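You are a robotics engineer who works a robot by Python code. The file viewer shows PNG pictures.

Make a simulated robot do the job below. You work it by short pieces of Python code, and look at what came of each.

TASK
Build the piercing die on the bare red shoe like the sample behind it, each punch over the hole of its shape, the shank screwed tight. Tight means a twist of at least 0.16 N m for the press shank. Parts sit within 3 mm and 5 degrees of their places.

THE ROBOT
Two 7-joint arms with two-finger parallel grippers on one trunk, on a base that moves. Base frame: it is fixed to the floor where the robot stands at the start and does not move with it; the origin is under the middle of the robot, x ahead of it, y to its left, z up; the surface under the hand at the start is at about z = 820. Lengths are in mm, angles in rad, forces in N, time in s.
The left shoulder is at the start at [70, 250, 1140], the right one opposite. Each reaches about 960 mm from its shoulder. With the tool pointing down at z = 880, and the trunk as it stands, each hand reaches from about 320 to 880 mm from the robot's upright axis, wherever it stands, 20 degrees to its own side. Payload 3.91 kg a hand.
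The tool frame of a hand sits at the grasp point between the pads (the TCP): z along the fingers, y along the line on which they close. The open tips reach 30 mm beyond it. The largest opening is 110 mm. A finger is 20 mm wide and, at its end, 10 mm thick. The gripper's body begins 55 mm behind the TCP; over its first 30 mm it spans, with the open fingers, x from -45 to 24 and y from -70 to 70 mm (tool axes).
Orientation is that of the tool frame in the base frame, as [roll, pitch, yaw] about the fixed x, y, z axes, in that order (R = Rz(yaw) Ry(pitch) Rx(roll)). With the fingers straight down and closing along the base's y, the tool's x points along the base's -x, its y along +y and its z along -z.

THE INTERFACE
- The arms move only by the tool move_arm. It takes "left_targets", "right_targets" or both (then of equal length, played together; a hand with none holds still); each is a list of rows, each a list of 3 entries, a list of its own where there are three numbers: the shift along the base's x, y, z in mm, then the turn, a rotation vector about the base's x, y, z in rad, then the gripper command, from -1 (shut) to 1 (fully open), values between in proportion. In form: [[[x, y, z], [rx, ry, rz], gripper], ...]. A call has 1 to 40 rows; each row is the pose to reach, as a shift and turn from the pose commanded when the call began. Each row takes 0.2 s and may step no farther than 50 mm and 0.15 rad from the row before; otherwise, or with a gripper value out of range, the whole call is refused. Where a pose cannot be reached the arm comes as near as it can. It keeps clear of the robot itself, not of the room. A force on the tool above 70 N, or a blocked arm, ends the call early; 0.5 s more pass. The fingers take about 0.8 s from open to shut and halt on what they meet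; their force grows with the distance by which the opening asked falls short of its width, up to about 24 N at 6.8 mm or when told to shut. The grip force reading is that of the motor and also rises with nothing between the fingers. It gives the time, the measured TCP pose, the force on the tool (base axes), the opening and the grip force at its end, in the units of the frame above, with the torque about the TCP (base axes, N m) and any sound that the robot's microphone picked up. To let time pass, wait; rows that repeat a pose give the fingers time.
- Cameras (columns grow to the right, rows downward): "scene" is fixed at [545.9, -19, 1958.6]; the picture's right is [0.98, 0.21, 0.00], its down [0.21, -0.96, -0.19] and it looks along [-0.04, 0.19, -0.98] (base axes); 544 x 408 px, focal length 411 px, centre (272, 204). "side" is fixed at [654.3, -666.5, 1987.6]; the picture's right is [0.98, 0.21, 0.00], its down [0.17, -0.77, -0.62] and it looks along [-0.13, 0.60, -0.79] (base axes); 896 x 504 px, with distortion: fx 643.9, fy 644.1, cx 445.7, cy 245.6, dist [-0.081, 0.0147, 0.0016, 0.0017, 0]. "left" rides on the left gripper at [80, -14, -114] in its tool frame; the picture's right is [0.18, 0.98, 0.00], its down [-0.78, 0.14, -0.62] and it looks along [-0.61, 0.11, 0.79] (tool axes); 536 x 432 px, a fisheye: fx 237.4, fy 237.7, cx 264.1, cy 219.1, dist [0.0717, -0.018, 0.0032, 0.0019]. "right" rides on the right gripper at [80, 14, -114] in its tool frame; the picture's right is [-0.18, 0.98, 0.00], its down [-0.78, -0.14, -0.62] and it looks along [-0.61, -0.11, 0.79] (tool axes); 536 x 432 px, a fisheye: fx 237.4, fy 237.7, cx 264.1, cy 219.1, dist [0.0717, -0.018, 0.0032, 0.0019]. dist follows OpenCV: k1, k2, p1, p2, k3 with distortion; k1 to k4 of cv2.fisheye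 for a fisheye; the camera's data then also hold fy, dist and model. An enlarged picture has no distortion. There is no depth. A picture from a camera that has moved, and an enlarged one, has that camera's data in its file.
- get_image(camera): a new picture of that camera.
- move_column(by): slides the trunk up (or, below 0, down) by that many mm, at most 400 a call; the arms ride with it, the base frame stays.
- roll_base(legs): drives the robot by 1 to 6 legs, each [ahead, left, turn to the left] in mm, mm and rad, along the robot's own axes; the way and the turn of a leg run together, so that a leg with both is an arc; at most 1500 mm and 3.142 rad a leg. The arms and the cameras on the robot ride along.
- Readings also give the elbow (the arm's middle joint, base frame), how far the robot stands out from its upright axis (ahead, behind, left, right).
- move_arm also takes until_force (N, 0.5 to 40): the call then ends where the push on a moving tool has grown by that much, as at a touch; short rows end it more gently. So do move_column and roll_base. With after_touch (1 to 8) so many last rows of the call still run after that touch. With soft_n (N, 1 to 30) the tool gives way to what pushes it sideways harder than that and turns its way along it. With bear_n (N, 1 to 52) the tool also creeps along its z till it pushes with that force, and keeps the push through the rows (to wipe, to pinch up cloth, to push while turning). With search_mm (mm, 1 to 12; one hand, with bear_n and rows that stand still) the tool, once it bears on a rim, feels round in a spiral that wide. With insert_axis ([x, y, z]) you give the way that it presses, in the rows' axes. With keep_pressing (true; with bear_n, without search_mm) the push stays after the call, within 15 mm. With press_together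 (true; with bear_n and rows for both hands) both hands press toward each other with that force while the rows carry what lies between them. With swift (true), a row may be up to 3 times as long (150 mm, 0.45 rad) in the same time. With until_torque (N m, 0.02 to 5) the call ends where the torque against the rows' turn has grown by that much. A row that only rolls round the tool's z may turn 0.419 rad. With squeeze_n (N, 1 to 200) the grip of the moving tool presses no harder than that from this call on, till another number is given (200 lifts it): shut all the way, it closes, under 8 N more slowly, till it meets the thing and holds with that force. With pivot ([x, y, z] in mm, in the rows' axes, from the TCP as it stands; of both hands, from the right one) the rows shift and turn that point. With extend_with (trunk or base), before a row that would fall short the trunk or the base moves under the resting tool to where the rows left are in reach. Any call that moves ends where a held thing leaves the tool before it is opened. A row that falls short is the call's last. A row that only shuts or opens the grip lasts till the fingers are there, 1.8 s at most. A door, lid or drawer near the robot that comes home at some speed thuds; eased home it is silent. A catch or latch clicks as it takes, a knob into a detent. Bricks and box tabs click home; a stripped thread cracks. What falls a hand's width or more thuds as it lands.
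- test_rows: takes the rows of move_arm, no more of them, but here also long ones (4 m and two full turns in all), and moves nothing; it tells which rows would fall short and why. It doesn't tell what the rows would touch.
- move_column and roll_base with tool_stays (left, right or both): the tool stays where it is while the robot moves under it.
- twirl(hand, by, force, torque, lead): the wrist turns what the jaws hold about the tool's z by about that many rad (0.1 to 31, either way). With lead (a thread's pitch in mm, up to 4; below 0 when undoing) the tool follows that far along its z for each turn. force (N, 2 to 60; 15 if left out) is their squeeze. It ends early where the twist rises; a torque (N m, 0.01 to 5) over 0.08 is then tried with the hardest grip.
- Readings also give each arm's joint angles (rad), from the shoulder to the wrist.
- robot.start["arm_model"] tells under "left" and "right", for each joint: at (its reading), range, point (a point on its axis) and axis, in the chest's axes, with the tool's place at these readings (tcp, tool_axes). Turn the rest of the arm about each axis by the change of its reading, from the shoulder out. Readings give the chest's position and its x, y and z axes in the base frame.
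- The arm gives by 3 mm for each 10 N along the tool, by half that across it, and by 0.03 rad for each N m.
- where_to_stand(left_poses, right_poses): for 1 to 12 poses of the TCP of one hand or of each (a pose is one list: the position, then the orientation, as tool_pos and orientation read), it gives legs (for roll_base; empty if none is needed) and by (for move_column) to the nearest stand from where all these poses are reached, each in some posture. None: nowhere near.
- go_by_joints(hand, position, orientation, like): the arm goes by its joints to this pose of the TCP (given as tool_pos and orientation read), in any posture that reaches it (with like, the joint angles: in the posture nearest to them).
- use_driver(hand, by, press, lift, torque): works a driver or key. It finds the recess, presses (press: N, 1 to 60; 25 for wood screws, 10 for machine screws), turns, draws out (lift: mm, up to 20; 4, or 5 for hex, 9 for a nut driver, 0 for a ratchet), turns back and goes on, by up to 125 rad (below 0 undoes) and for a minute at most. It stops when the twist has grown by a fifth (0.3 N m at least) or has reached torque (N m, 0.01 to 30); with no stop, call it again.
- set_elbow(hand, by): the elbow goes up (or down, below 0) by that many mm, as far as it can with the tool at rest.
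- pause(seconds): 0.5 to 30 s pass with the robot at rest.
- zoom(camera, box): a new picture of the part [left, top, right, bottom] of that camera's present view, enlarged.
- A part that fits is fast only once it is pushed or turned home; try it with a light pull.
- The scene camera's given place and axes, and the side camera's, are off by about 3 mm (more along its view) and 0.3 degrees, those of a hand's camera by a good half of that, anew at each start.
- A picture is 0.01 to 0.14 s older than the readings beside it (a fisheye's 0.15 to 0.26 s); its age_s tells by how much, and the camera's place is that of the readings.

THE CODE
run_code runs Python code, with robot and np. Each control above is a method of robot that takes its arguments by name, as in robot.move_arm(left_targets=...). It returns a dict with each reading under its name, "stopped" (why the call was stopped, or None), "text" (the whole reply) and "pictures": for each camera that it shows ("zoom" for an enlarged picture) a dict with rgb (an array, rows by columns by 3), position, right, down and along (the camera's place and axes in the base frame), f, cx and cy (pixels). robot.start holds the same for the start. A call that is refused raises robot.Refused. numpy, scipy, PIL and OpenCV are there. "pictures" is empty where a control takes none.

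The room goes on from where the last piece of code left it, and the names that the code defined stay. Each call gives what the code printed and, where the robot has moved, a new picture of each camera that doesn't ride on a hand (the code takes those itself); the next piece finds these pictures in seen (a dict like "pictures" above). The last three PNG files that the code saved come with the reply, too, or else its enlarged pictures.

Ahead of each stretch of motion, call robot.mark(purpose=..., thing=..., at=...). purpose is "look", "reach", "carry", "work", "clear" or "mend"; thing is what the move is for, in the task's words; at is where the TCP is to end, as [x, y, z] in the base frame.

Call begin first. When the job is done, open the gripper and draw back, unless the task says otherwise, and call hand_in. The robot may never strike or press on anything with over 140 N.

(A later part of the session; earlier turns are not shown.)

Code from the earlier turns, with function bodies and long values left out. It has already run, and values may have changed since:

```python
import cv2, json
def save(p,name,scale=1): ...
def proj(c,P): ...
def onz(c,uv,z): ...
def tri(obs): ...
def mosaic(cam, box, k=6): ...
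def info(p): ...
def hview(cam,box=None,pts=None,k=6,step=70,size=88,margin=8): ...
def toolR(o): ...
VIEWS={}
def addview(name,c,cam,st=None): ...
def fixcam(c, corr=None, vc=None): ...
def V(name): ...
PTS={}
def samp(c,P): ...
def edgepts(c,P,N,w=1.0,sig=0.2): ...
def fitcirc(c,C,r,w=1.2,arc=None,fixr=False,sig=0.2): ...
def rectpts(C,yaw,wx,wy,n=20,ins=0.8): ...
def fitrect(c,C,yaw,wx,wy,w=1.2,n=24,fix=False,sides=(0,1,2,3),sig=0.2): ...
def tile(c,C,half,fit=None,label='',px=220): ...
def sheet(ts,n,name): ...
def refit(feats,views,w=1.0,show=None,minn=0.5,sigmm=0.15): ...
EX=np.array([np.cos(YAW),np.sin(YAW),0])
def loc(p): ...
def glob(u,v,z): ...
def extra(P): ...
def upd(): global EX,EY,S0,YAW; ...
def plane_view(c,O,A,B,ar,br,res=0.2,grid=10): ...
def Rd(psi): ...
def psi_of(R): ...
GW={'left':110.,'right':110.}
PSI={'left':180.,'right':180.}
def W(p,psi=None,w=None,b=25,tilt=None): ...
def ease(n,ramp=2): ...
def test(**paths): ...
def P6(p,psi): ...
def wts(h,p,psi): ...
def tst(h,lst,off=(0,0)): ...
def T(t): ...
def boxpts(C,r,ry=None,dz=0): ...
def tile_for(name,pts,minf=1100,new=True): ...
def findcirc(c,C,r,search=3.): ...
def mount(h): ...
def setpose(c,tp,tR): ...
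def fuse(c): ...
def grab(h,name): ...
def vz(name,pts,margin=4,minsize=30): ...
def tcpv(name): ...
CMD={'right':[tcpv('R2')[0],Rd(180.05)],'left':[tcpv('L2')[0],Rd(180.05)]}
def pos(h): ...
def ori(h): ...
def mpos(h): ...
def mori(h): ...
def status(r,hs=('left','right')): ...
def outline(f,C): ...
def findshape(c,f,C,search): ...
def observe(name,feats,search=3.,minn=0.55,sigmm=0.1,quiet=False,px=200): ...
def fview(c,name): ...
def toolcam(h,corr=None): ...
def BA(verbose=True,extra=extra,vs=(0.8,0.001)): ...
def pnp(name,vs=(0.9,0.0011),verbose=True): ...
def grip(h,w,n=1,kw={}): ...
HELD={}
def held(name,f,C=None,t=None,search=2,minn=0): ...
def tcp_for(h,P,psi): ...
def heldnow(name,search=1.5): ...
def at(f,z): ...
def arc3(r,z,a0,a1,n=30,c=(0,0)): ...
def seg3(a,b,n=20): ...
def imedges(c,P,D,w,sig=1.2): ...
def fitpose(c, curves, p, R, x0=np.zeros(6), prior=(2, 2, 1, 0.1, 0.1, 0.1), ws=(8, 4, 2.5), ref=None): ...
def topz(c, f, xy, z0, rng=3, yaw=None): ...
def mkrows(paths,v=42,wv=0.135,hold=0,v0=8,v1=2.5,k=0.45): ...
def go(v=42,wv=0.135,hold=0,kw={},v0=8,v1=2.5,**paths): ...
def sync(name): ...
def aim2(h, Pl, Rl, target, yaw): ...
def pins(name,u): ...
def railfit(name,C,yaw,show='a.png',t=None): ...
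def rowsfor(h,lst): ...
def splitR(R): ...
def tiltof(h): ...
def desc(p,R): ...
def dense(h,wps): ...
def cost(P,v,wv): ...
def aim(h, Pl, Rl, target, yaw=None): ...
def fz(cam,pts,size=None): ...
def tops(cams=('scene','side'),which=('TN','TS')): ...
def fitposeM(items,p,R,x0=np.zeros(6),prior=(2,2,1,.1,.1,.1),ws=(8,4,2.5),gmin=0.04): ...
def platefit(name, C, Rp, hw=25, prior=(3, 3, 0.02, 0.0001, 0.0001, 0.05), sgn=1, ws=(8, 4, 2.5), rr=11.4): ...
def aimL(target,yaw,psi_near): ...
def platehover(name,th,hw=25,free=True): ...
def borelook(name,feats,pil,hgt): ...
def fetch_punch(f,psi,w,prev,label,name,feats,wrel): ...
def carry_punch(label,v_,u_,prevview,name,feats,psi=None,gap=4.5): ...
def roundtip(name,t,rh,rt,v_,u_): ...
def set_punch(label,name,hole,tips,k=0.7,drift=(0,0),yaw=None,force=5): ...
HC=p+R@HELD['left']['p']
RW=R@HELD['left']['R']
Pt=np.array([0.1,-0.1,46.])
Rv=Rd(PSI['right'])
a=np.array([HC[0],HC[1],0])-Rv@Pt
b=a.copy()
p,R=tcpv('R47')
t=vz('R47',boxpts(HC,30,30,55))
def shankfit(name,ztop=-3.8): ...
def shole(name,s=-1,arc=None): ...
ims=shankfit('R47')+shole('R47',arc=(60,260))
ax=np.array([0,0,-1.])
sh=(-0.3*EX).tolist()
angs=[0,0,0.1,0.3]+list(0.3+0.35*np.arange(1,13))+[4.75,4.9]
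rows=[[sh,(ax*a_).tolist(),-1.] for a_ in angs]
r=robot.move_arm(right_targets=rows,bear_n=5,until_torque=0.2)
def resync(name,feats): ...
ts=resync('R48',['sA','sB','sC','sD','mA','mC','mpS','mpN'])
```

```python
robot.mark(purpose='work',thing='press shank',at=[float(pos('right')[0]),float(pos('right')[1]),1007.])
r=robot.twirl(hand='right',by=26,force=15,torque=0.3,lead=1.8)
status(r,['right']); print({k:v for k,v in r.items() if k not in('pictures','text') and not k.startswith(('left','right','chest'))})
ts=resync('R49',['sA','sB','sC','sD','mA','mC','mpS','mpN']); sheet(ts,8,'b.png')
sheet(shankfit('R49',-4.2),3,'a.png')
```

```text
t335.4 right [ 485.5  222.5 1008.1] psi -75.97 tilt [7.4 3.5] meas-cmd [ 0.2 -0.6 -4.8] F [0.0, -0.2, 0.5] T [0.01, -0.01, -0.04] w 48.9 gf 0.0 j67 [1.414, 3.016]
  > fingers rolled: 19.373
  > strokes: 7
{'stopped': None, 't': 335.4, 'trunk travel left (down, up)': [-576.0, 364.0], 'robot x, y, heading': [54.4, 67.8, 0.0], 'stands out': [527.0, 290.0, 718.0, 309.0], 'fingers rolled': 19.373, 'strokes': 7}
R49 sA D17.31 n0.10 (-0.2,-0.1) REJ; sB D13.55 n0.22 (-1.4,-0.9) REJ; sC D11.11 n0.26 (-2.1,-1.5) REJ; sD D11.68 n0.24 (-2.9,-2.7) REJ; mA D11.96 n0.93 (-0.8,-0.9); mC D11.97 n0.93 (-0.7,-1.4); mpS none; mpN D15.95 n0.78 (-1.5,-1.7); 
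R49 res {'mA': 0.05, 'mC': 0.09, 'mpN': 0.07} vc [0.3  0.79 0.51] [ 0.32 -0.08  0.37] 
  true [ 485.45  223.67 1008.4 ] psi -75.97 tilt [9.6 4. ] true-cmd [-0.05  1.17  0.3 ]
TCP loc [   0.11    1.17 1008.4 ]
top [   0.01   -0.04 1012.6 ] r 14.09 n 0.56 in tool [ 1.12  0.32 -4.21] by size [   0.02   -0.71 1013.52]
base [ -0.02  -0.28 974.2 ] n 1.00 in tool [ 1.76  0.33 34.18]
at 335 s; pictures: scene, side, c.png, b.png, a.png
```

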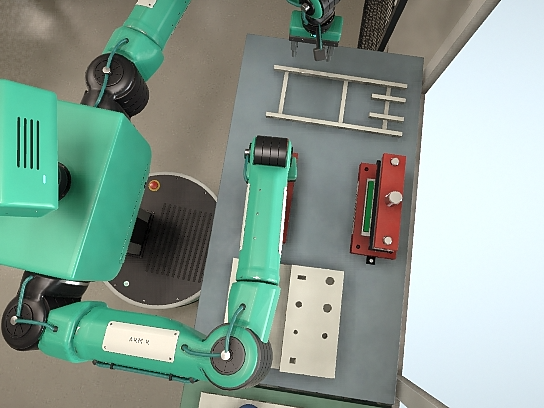

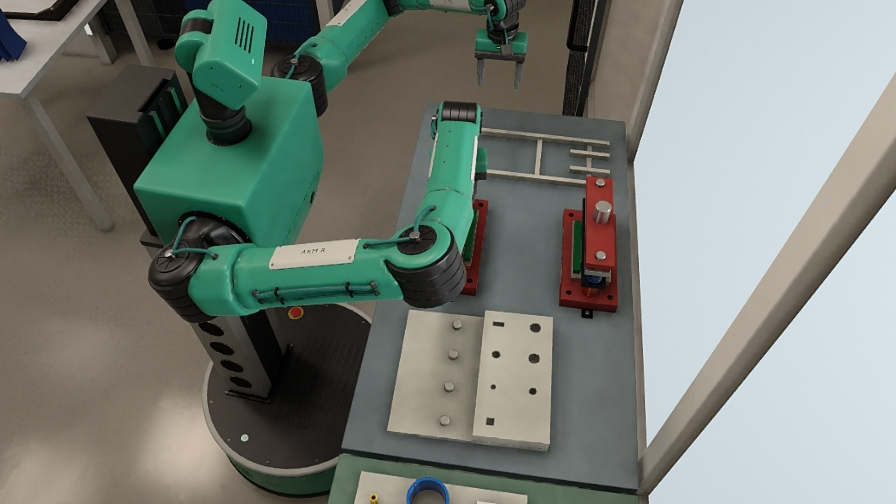

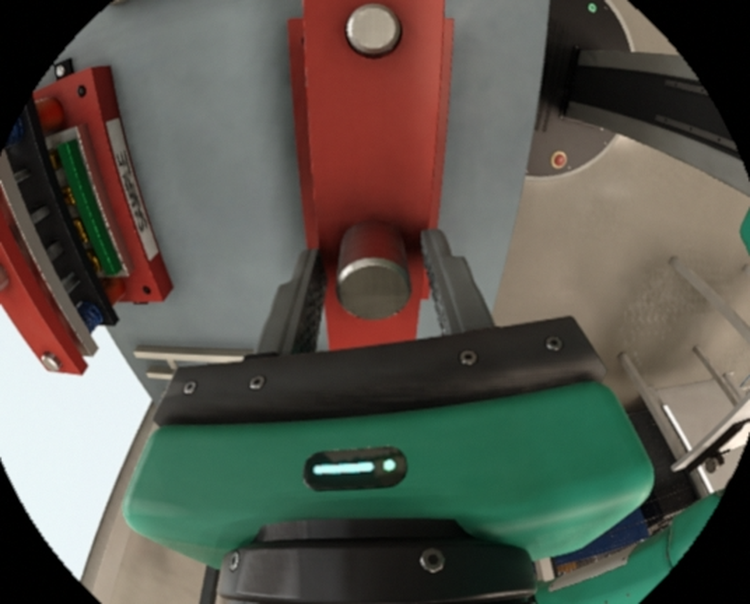

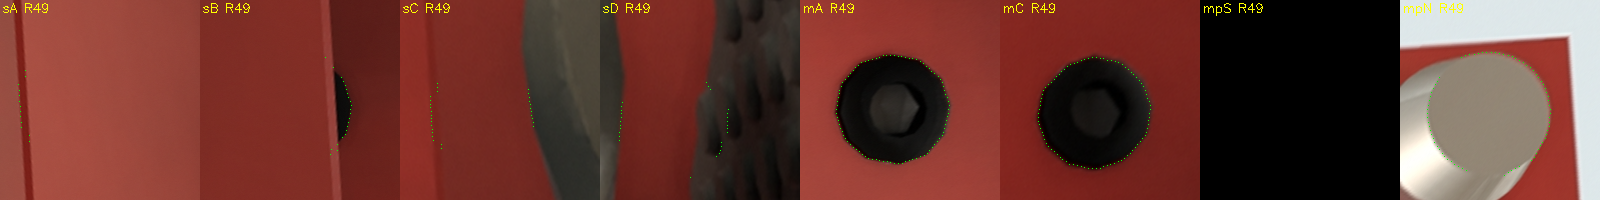

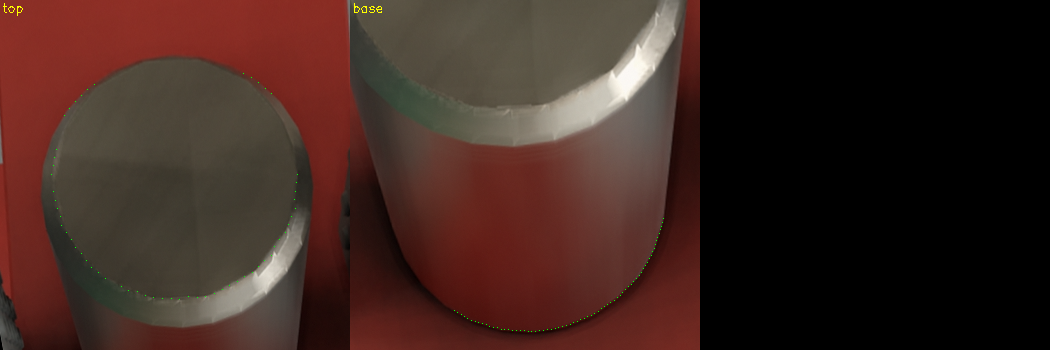

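```python
print(r['text'])
t=vz('R49',boxpts(HC,24,24,42)); save(t,'b.png',1.5)
p,R=tcpv('R49'); c=T(t)
for z in (971.5,972.5):
    fb=fitcirc(c,glob(0,.5,z),16,.9,arc=(-125,-10),fixr=True); print(z,loc(fb['C']),fb['n'])
sheet(shole('R49',arc=None),3,'a.png')
```

```text
t: 335.4
left_tool_pos: [518.8, 540.5, 1074.6]
left_orientation: [-3.136, -0.005, -1.506]
left_wrist_force: [0.3, -0.2, 0.0]
left_mean force: [0.36, -0.03, 0.17]
left_torque: [-0.03, 0.01, 0.01]
left_grip_width: 72.1
left_finger_force: 0.0
left_joint angles: [1.559, 1.405, -1.208, 1.955, -1.442, 1.887, -0.937]
left_elbow: [208.9, 711.2, 1150.3]
right_tool_pos: [485.5, 222.5, 1008.1]
right_orientation: [3.14, 0.008, -1.326]
right_wrist_force: [0.0, -0.2, 0.5]
right_mean force: [-0.45, -0.68, 0.2]
right_torque: [0.01, -0.01, -0.04]
right_grip_width: 48.9
right_finger_force: 0.0
right_joint angles: [1.852, -0.033, -1.679, 1.691, -1.304, 1.414, 3.016]
right_elbow: [506.6, -147.4, 1251.1]
trunk travel left (down, up): [-576.0, 364.0]
robot x, y, heading: [54.4, 67.8, 0.0]
stands out: [527.0, 290.0, 718.0, 309.0]
chest position: [57.1, 71.7, 1140.7]
chest axes: [[1.0, 0.0009, -0.0033], [-0.0009, 1.0, -0.0023], [0.0033, 0.0023, 1.0]]
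fingers rolled: 19.373
strokes: 7
971.5 [  0.17   0.9  971.5 ] 1.0
972.5 [  0.13   0.47 972.5 ] 1.0
hole [ -0.4  -99.76 971.6 ] 0.8555555555555555 map [ -1.12 -99.54 971.6 ] pillar [  -0.2  -100.18  979.5 ] 7.976057221631885
at 335 s; pictures: b.png, a.png
```

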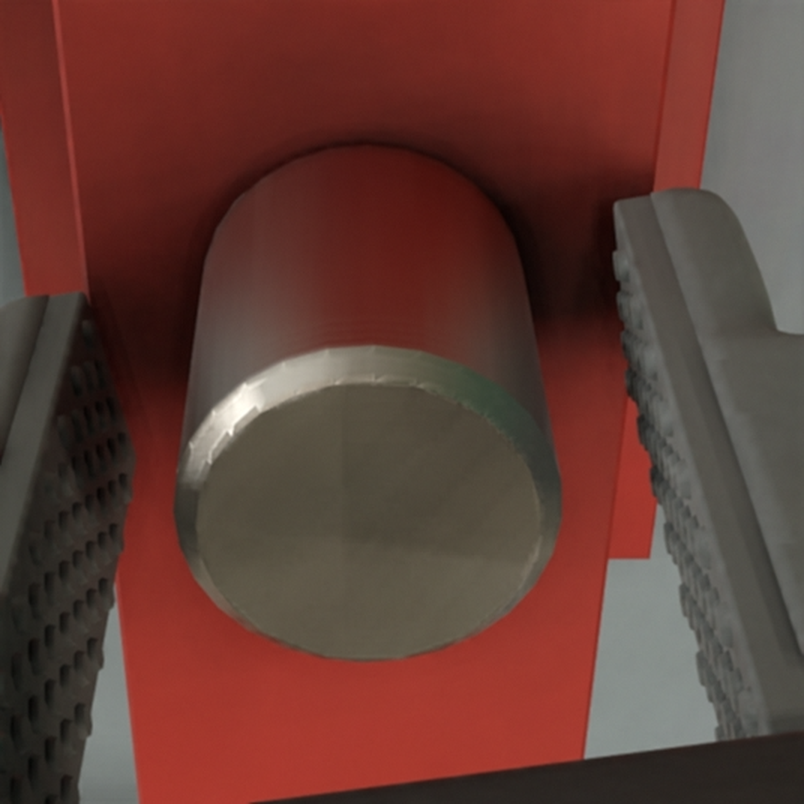

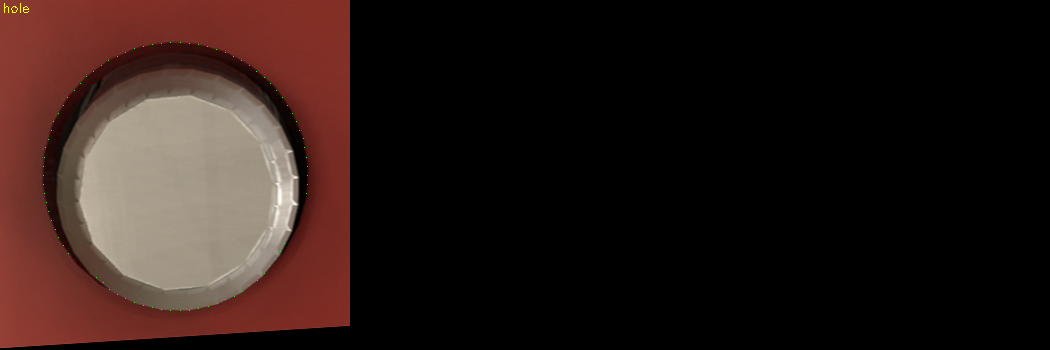

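```python
robot.mark(purpose='work',thing='press shank',at=[float(pos('right')[0]),float(pos('right')[1]),1007.])
r=robot.twirl(hand='right',by=12,force=15,torque=0.3,lead=1.5)
status(r,['right']); print({k:v for k,v in r.items() if k not in('pictures','text') and not k.startswith(('left','right','chest'))})
ts=resync('R50',['sA','sB','sC','sD','mA','mC','mpS','mpN']); sheet(ts,8,'a.png')
t=vz('R50',boxpts(HC,24,24,42)); save(t,'b.png',1.5)
```

```text
t370.2 right [ 485.1  221.9 1008.6] psi 84.91 tilt [7.1 1. ] meas-cmd [-0.3 -1.8  0.2] F [0.7, -0.3, -0.2] T [0.05, 0.0, 0.0] w 49.3 gf 0.1 j67 [1.587, 0.243]
STOPPED: the twist at the wrist rose to the torque asked for
  > fingers rolled: 4.189
  > strokes: 4
  > stopped: the twist at the wrist rose to the torque asked for
{'stopped': 'the twist at the wrist rose to the torque asked for', 't': 370.2, 'trunk travel left (down, up)': [-576.0, 364.0], 'robot x, y, heading': [54.4, 67.8, 0.0], 'stands out': [535.0, 290.0, 718.0, 309.0], 'fingers rolled': 4.189, 'strokes': 4}
Traceback (most recent call last):
  File "code122", line 10, in resync
    grab('right',name); save(VIEWS[name]['rgb'],'c.png',1.4); ts=observe(name,feats,3); pnp(name); p,R=tcpv(name); CMD['right']=[p.copy(),R.copy()]; PSI['right']=psi_of(R); print('TCP loc',loc(p)); return ts
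                                                                 ~~~~~~~^^^^^^^^^^^^^^
  File "code28", line 19, in observe
    t=tile_for(name,boxpts(P,h[0]+search*.7+1,h[1]+search*.7+1)) if 'tiles' in VIEWS[name] else None
      ~~~~~~~~^^^^^^^^^^^^^^^^^^^^^^^^^^^^^^^^^^^^^^^^^^^^^^^^^^
  File "code24", line 17, in tile_for
    if best is None and new: best=vz(name,pts)
                                  ~~^^^^^^^^^^
  File "code27", line 22, in vz
    t=dict(robot.zoom(camera=v['cam'],box=[float(x0),float(y0),float(x0+s),float(y0+s)])['pictures']['zoom'])
           ~~~~~~~~~~^^^^^^^^^^^^^^^^^^^^^^^^^^^^^^^^^^^^^^^^^^^^^^^^^^^^^^^^^^^^^^^^^^^
Refused: the op, or a key or number that it needs
at 370 s; pictures: scene, side, c.png
```

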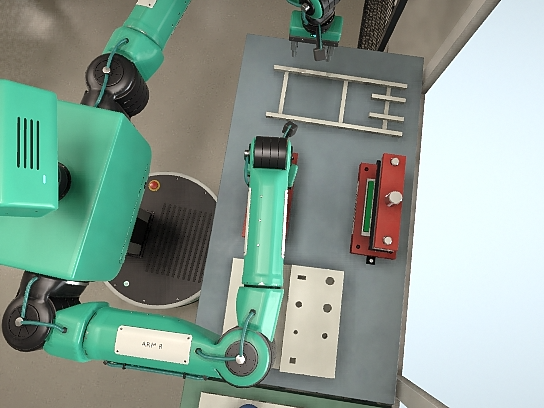

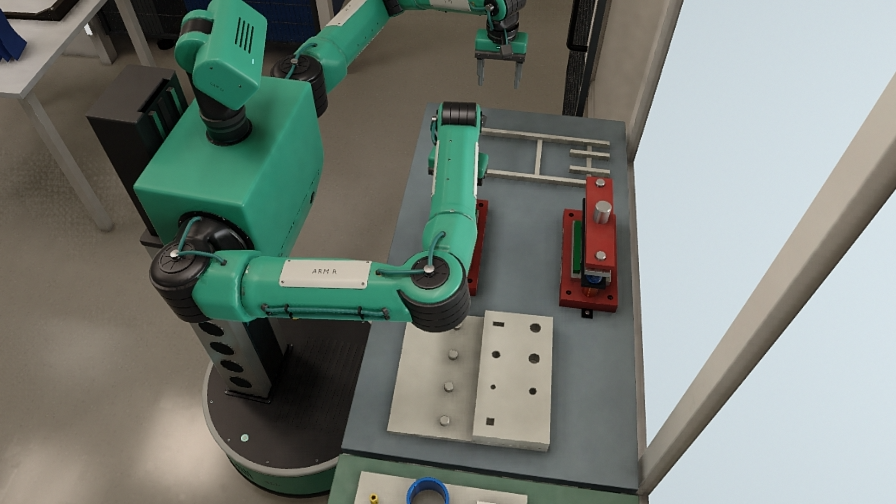

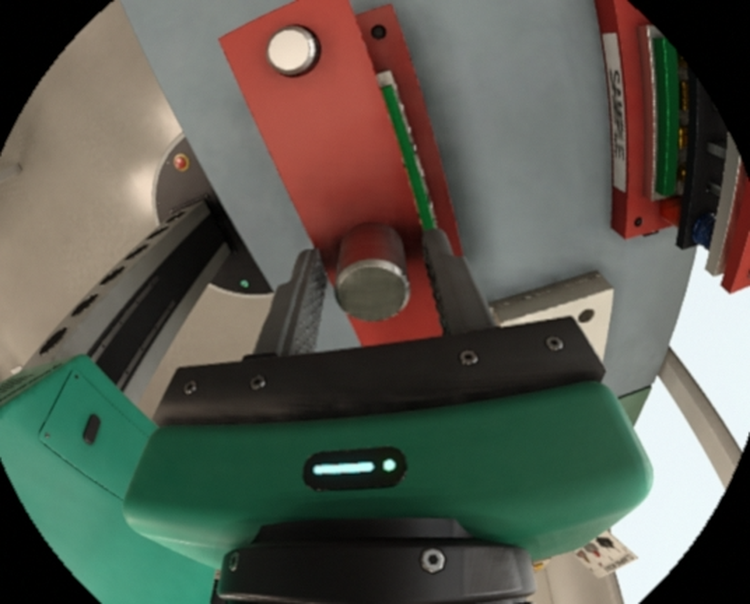

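```python
ts=resync('R51',['sD','mA']); sheet(ts,8,'a.png')
t=vz('R51',boxpts(HC,24,24,42)); save(t,'b.png',1.5); c=T(t)
for z in (971.5,972.5):
    fb=fitcirc(c,glob(0,.5,z),16,.9,arc=(40,150),fixr=True); print(z,loc(fb['C']),fb['n'])
ims=shole('R51',s=1)
p,R=tcpv('R51')
platefit_old=HELD['left']
for z in (1011.5,):
    ft=fitcirc(c,glob(0,.5,z),14,.9); print('top',loc(ft['C']),ft['r'],ft['n']); ims.append(tile(c,ft['C'],20,ft,'top',350))
sheet(ims,3,'a.png')
```

```text
R51 sD D11.74 n1.00 (-1.2,-0.3); mA D11.96 n0.93 (-1.4,-0.4); 
R51 res {'sD': 0.02, 'mA': 0.07} vc [1.17 0.31 0.07] [ 0.03 -0.3   0.52] 
  true [ 486.16  222.32 1008.81] psi 84.92 tilt [4.8 2. ] true-cmd [1.06 0.42 0.21]
TCP loc [   0.73   -0.24 1008.81]
971.5 [  0.46  -0.09 971.5 ] 0.8285714285714286
972.5 [  0.65   0.3  972.5 ] 0.8428571428571429
hole [ -0.37 100.22 971.11] 0.4111111111111111 map [ -0.29 100.45 971.11] pillar [  0.86 100.17 979.5 ] 7.962259685404042
top [   0.06   -0.36 1011.5 ] 14.007629068856025 0.6444444444444445
at 370 s; pictures: c.png, b.png, a.png
```

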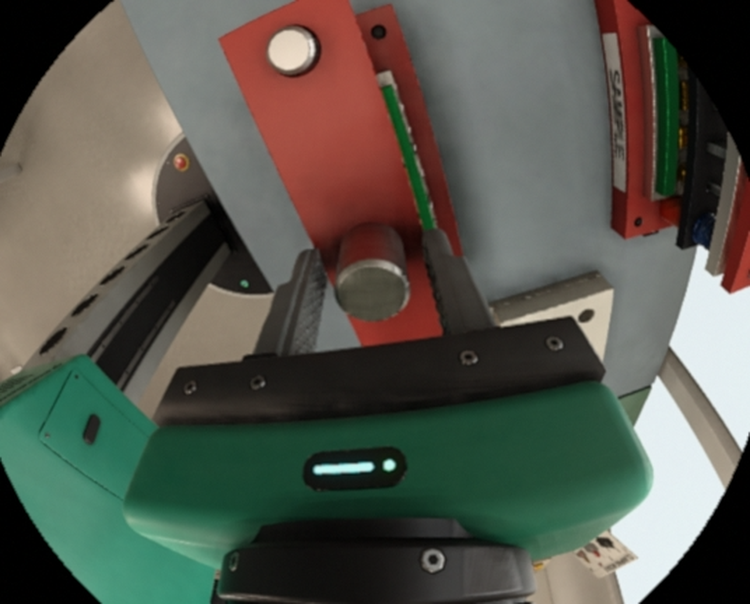

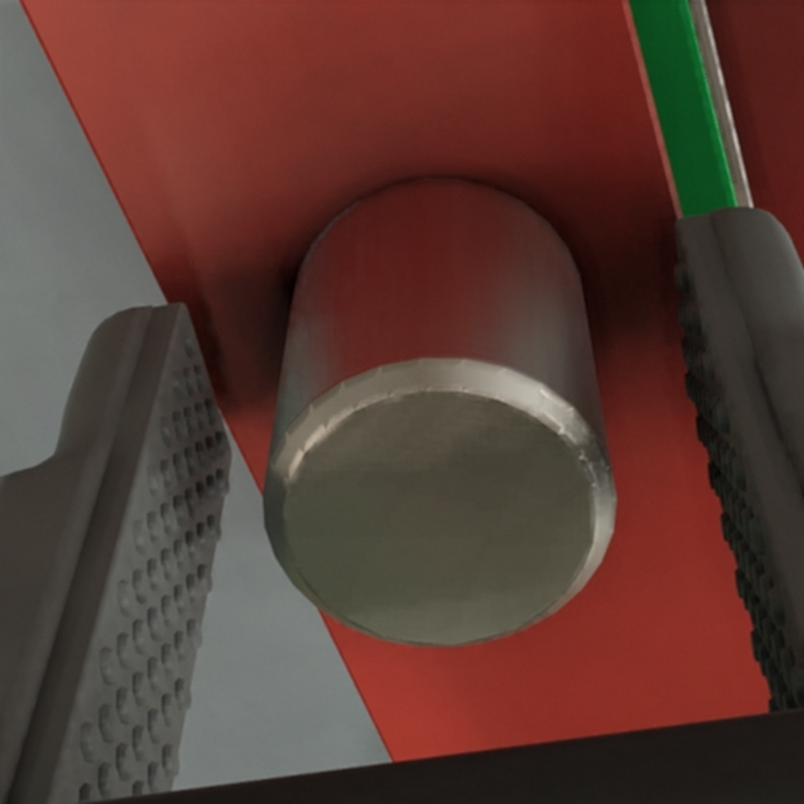

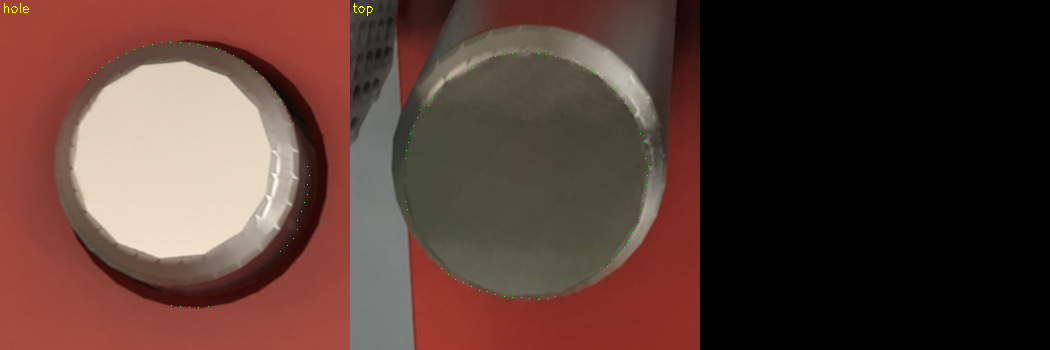

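```python
GW['right']=49.; PSI['right']=psi_of(ori('right')); p0=pos('right'); E=np.array([580.,-280,1060])
pr=[W(p0+[0,0,80],PSI['right'],56,30,(0,0)),W(E,PSI['right']-25,70)]
test(right=pr)
robot.mark(purpose='clear',thing='press shank',at=E.tolist())
r=go(right=pr,v0=6,v1=5)
def pair(cam,vr=(-135,135),zr=(820,1015)):
    out=[]
    for u0 in(0,300):
        c=fz(cam,[glob(u0+u,v,z) for u in(-55,55) for v in vr for z in zr]); w=c['rgb'].shape[1]; h=c['rgb'].shape[0]
        out.append(cv2.resize(c['rgb'][:,w//2-int(h*.36):w//2+int(h*.36)],(540,750)))
    return np.hstack(out)
save(pair('side'),'a.png',1); save(pair('scene'),'b.png',1); save(pair('side',(-135,-70),(830,980)),'c.png',1)
```

```text
20 rows
every row is in reach
t374.7 right [ 581.1 -280.  1060.3] psi 59.87 tilt [ 4.6 -8. ] meas-cmd [1.1 0.  0.3] F [0.7, -1.1, -1.1] T [-0.01, 0.03, 0.0] w 69.4 gf 0.1 j67 [1.784, -0.227]
  > right joints allow a turn about the tool's z of: [3.142, -2.793]
at 375 s; pictures: scene, side, a.png, b.png, c.png
```

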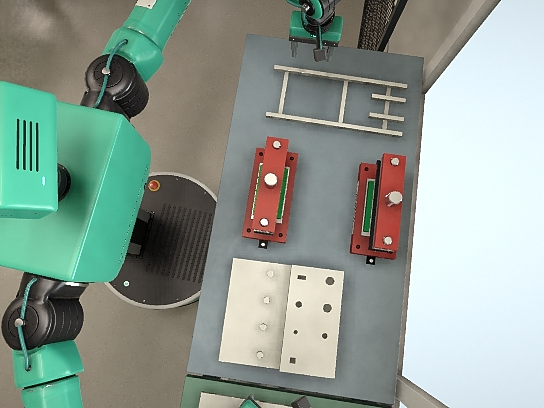

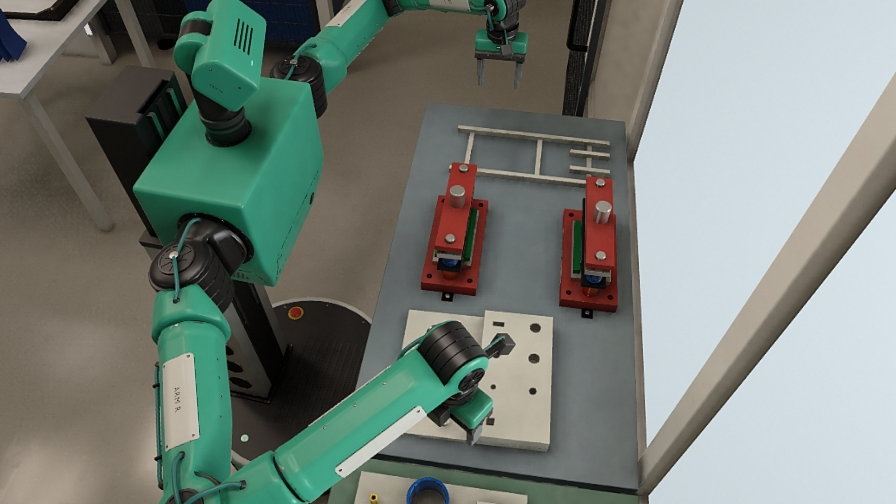

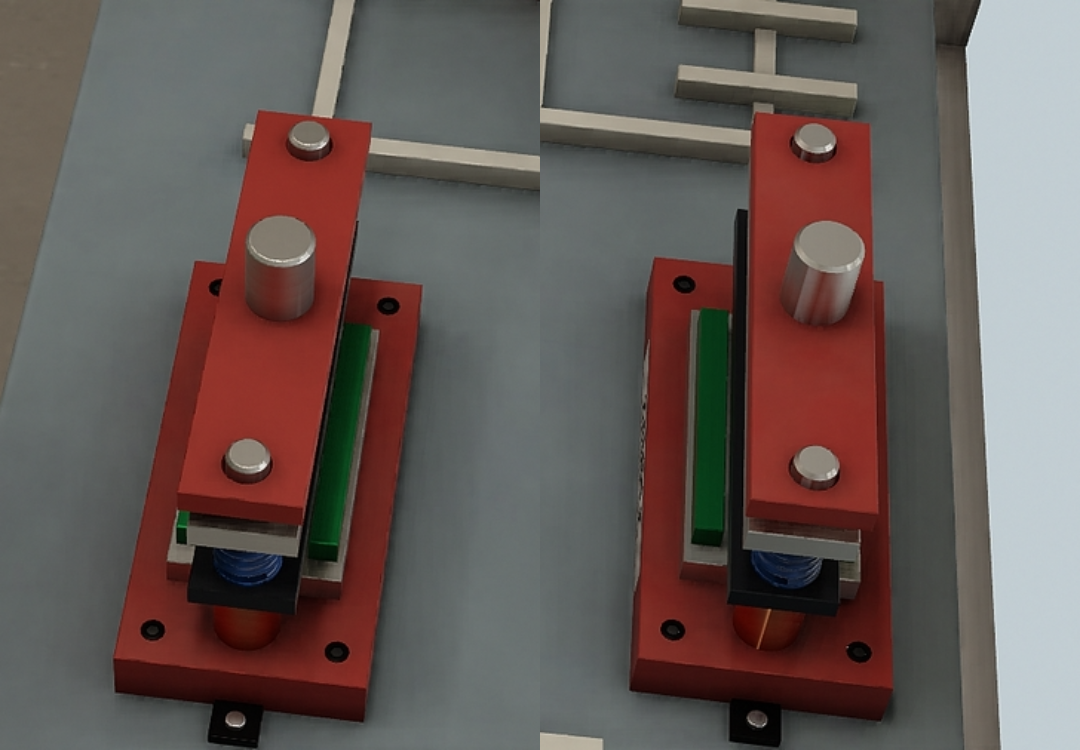

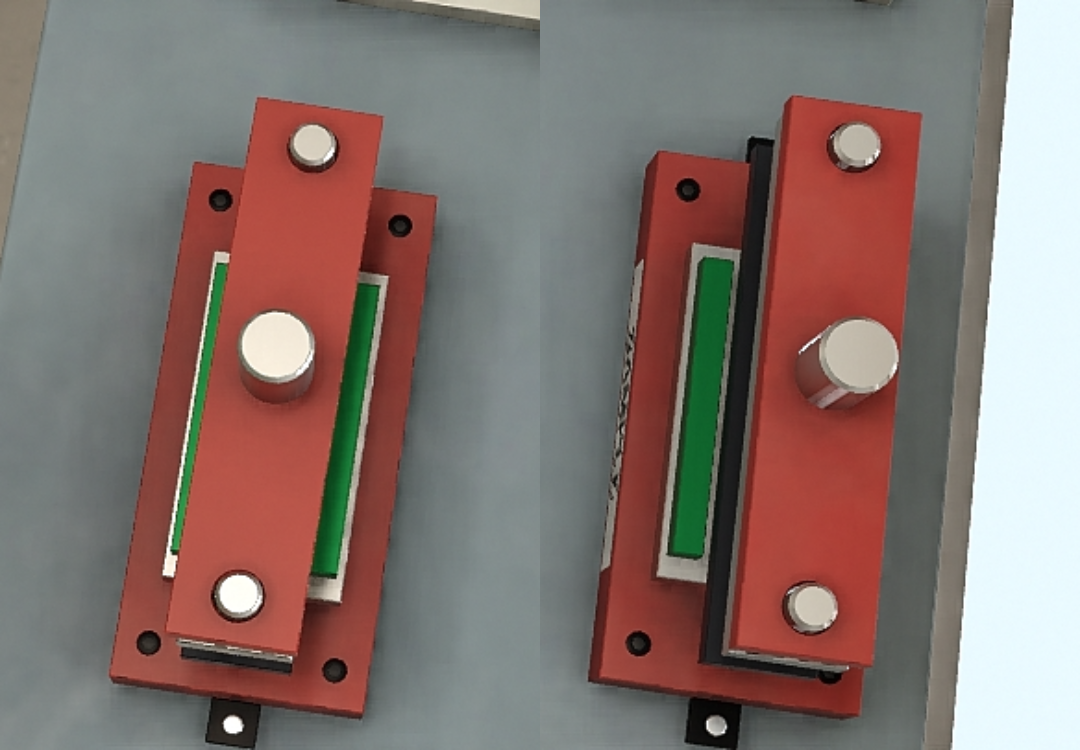

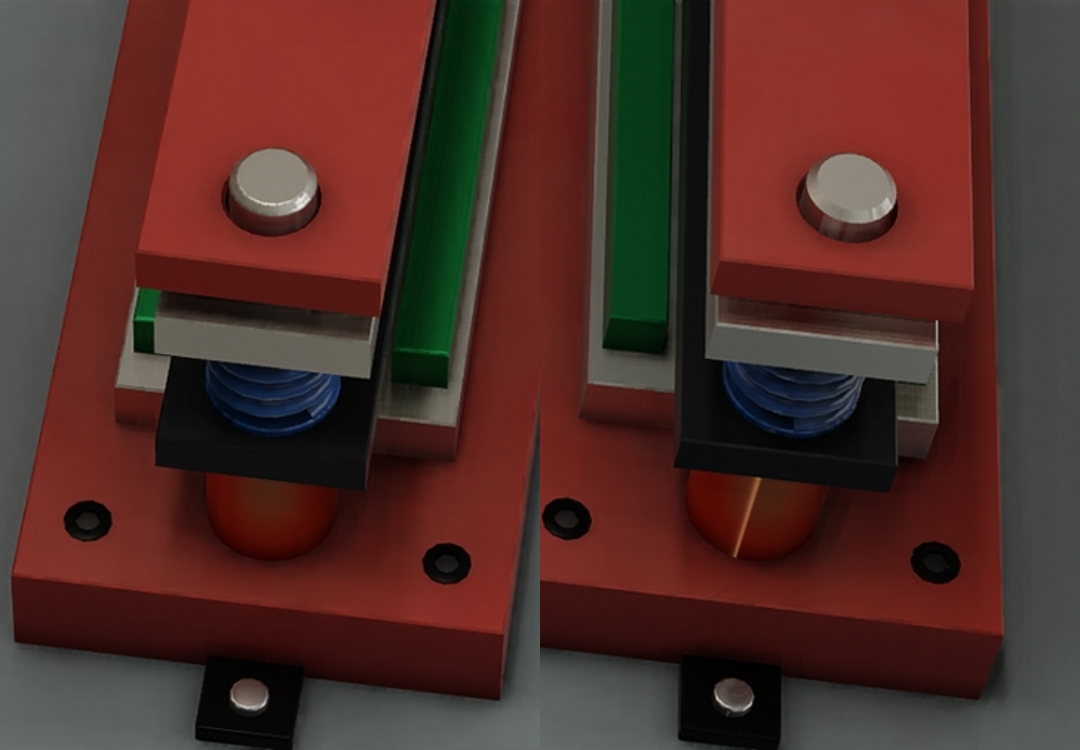

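```python
for nm,u0 in(('built',0),('sample',300)):
    for f,v,z,rad in(('shank',0,1011.8,14),('TN',100,979.5,8),('TS',-100,979.5,8)):
        P=glob(u0,v,z); got=[]
        for cam in('scene','side'):
            c=fz(cam,[P]); ft=fitcirc(c,findshape(c,f,P,3),rad,.6); got.append((c,proj(c,ft['C']),ft['C']))
        print(nm,f,np.round(loc(tri([g[:2] for g in got])[0])-[u0,0,0],1))
```

```text
built shank [   0.3    0.3 1011.9]
built TN [  1.1 100.  980.2]
built TS [ -0.5 -99.7 979.1]
sample shank [   0.2    0.1 1012.2]
sample TN [  0.2 100.  979.7]
sample TS [  0.1 -99.9 979.6]
at 375 s; pictures: 923_zoom.png, 924_zoom.png, 925_zoom.png
```

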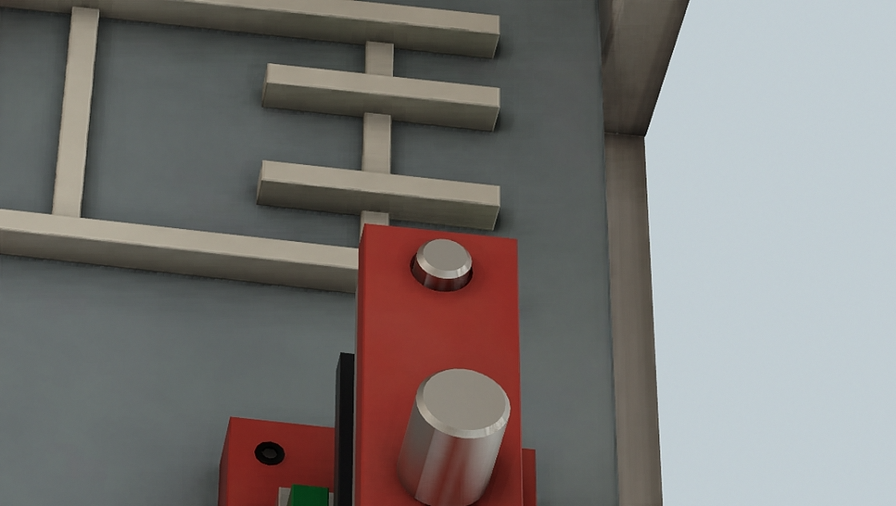

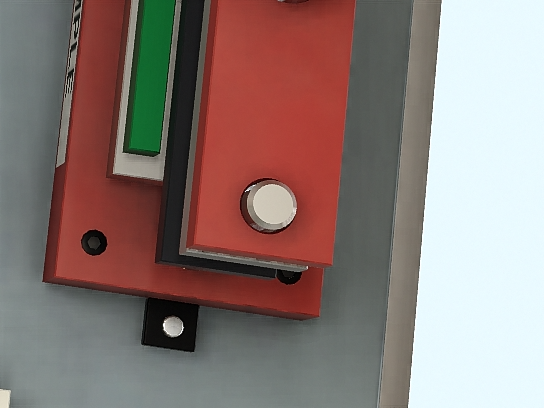

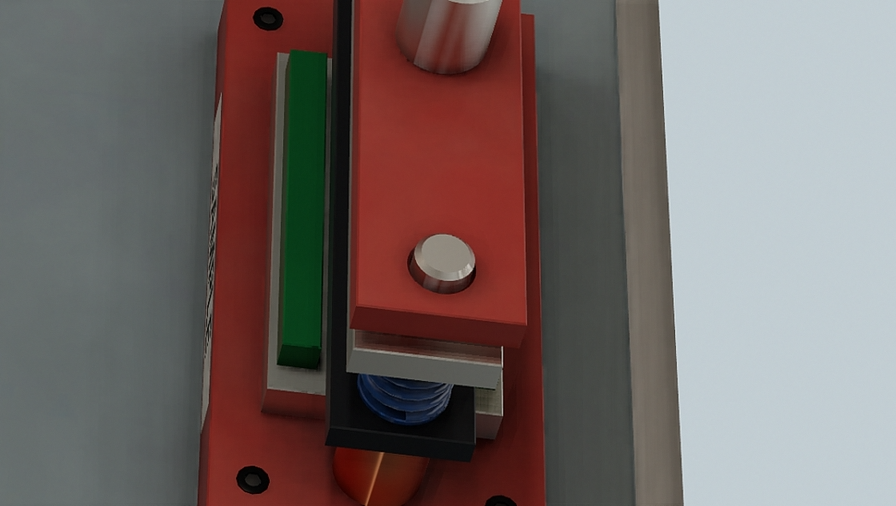

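Request:
hand_in()

```text
Handed in.
```

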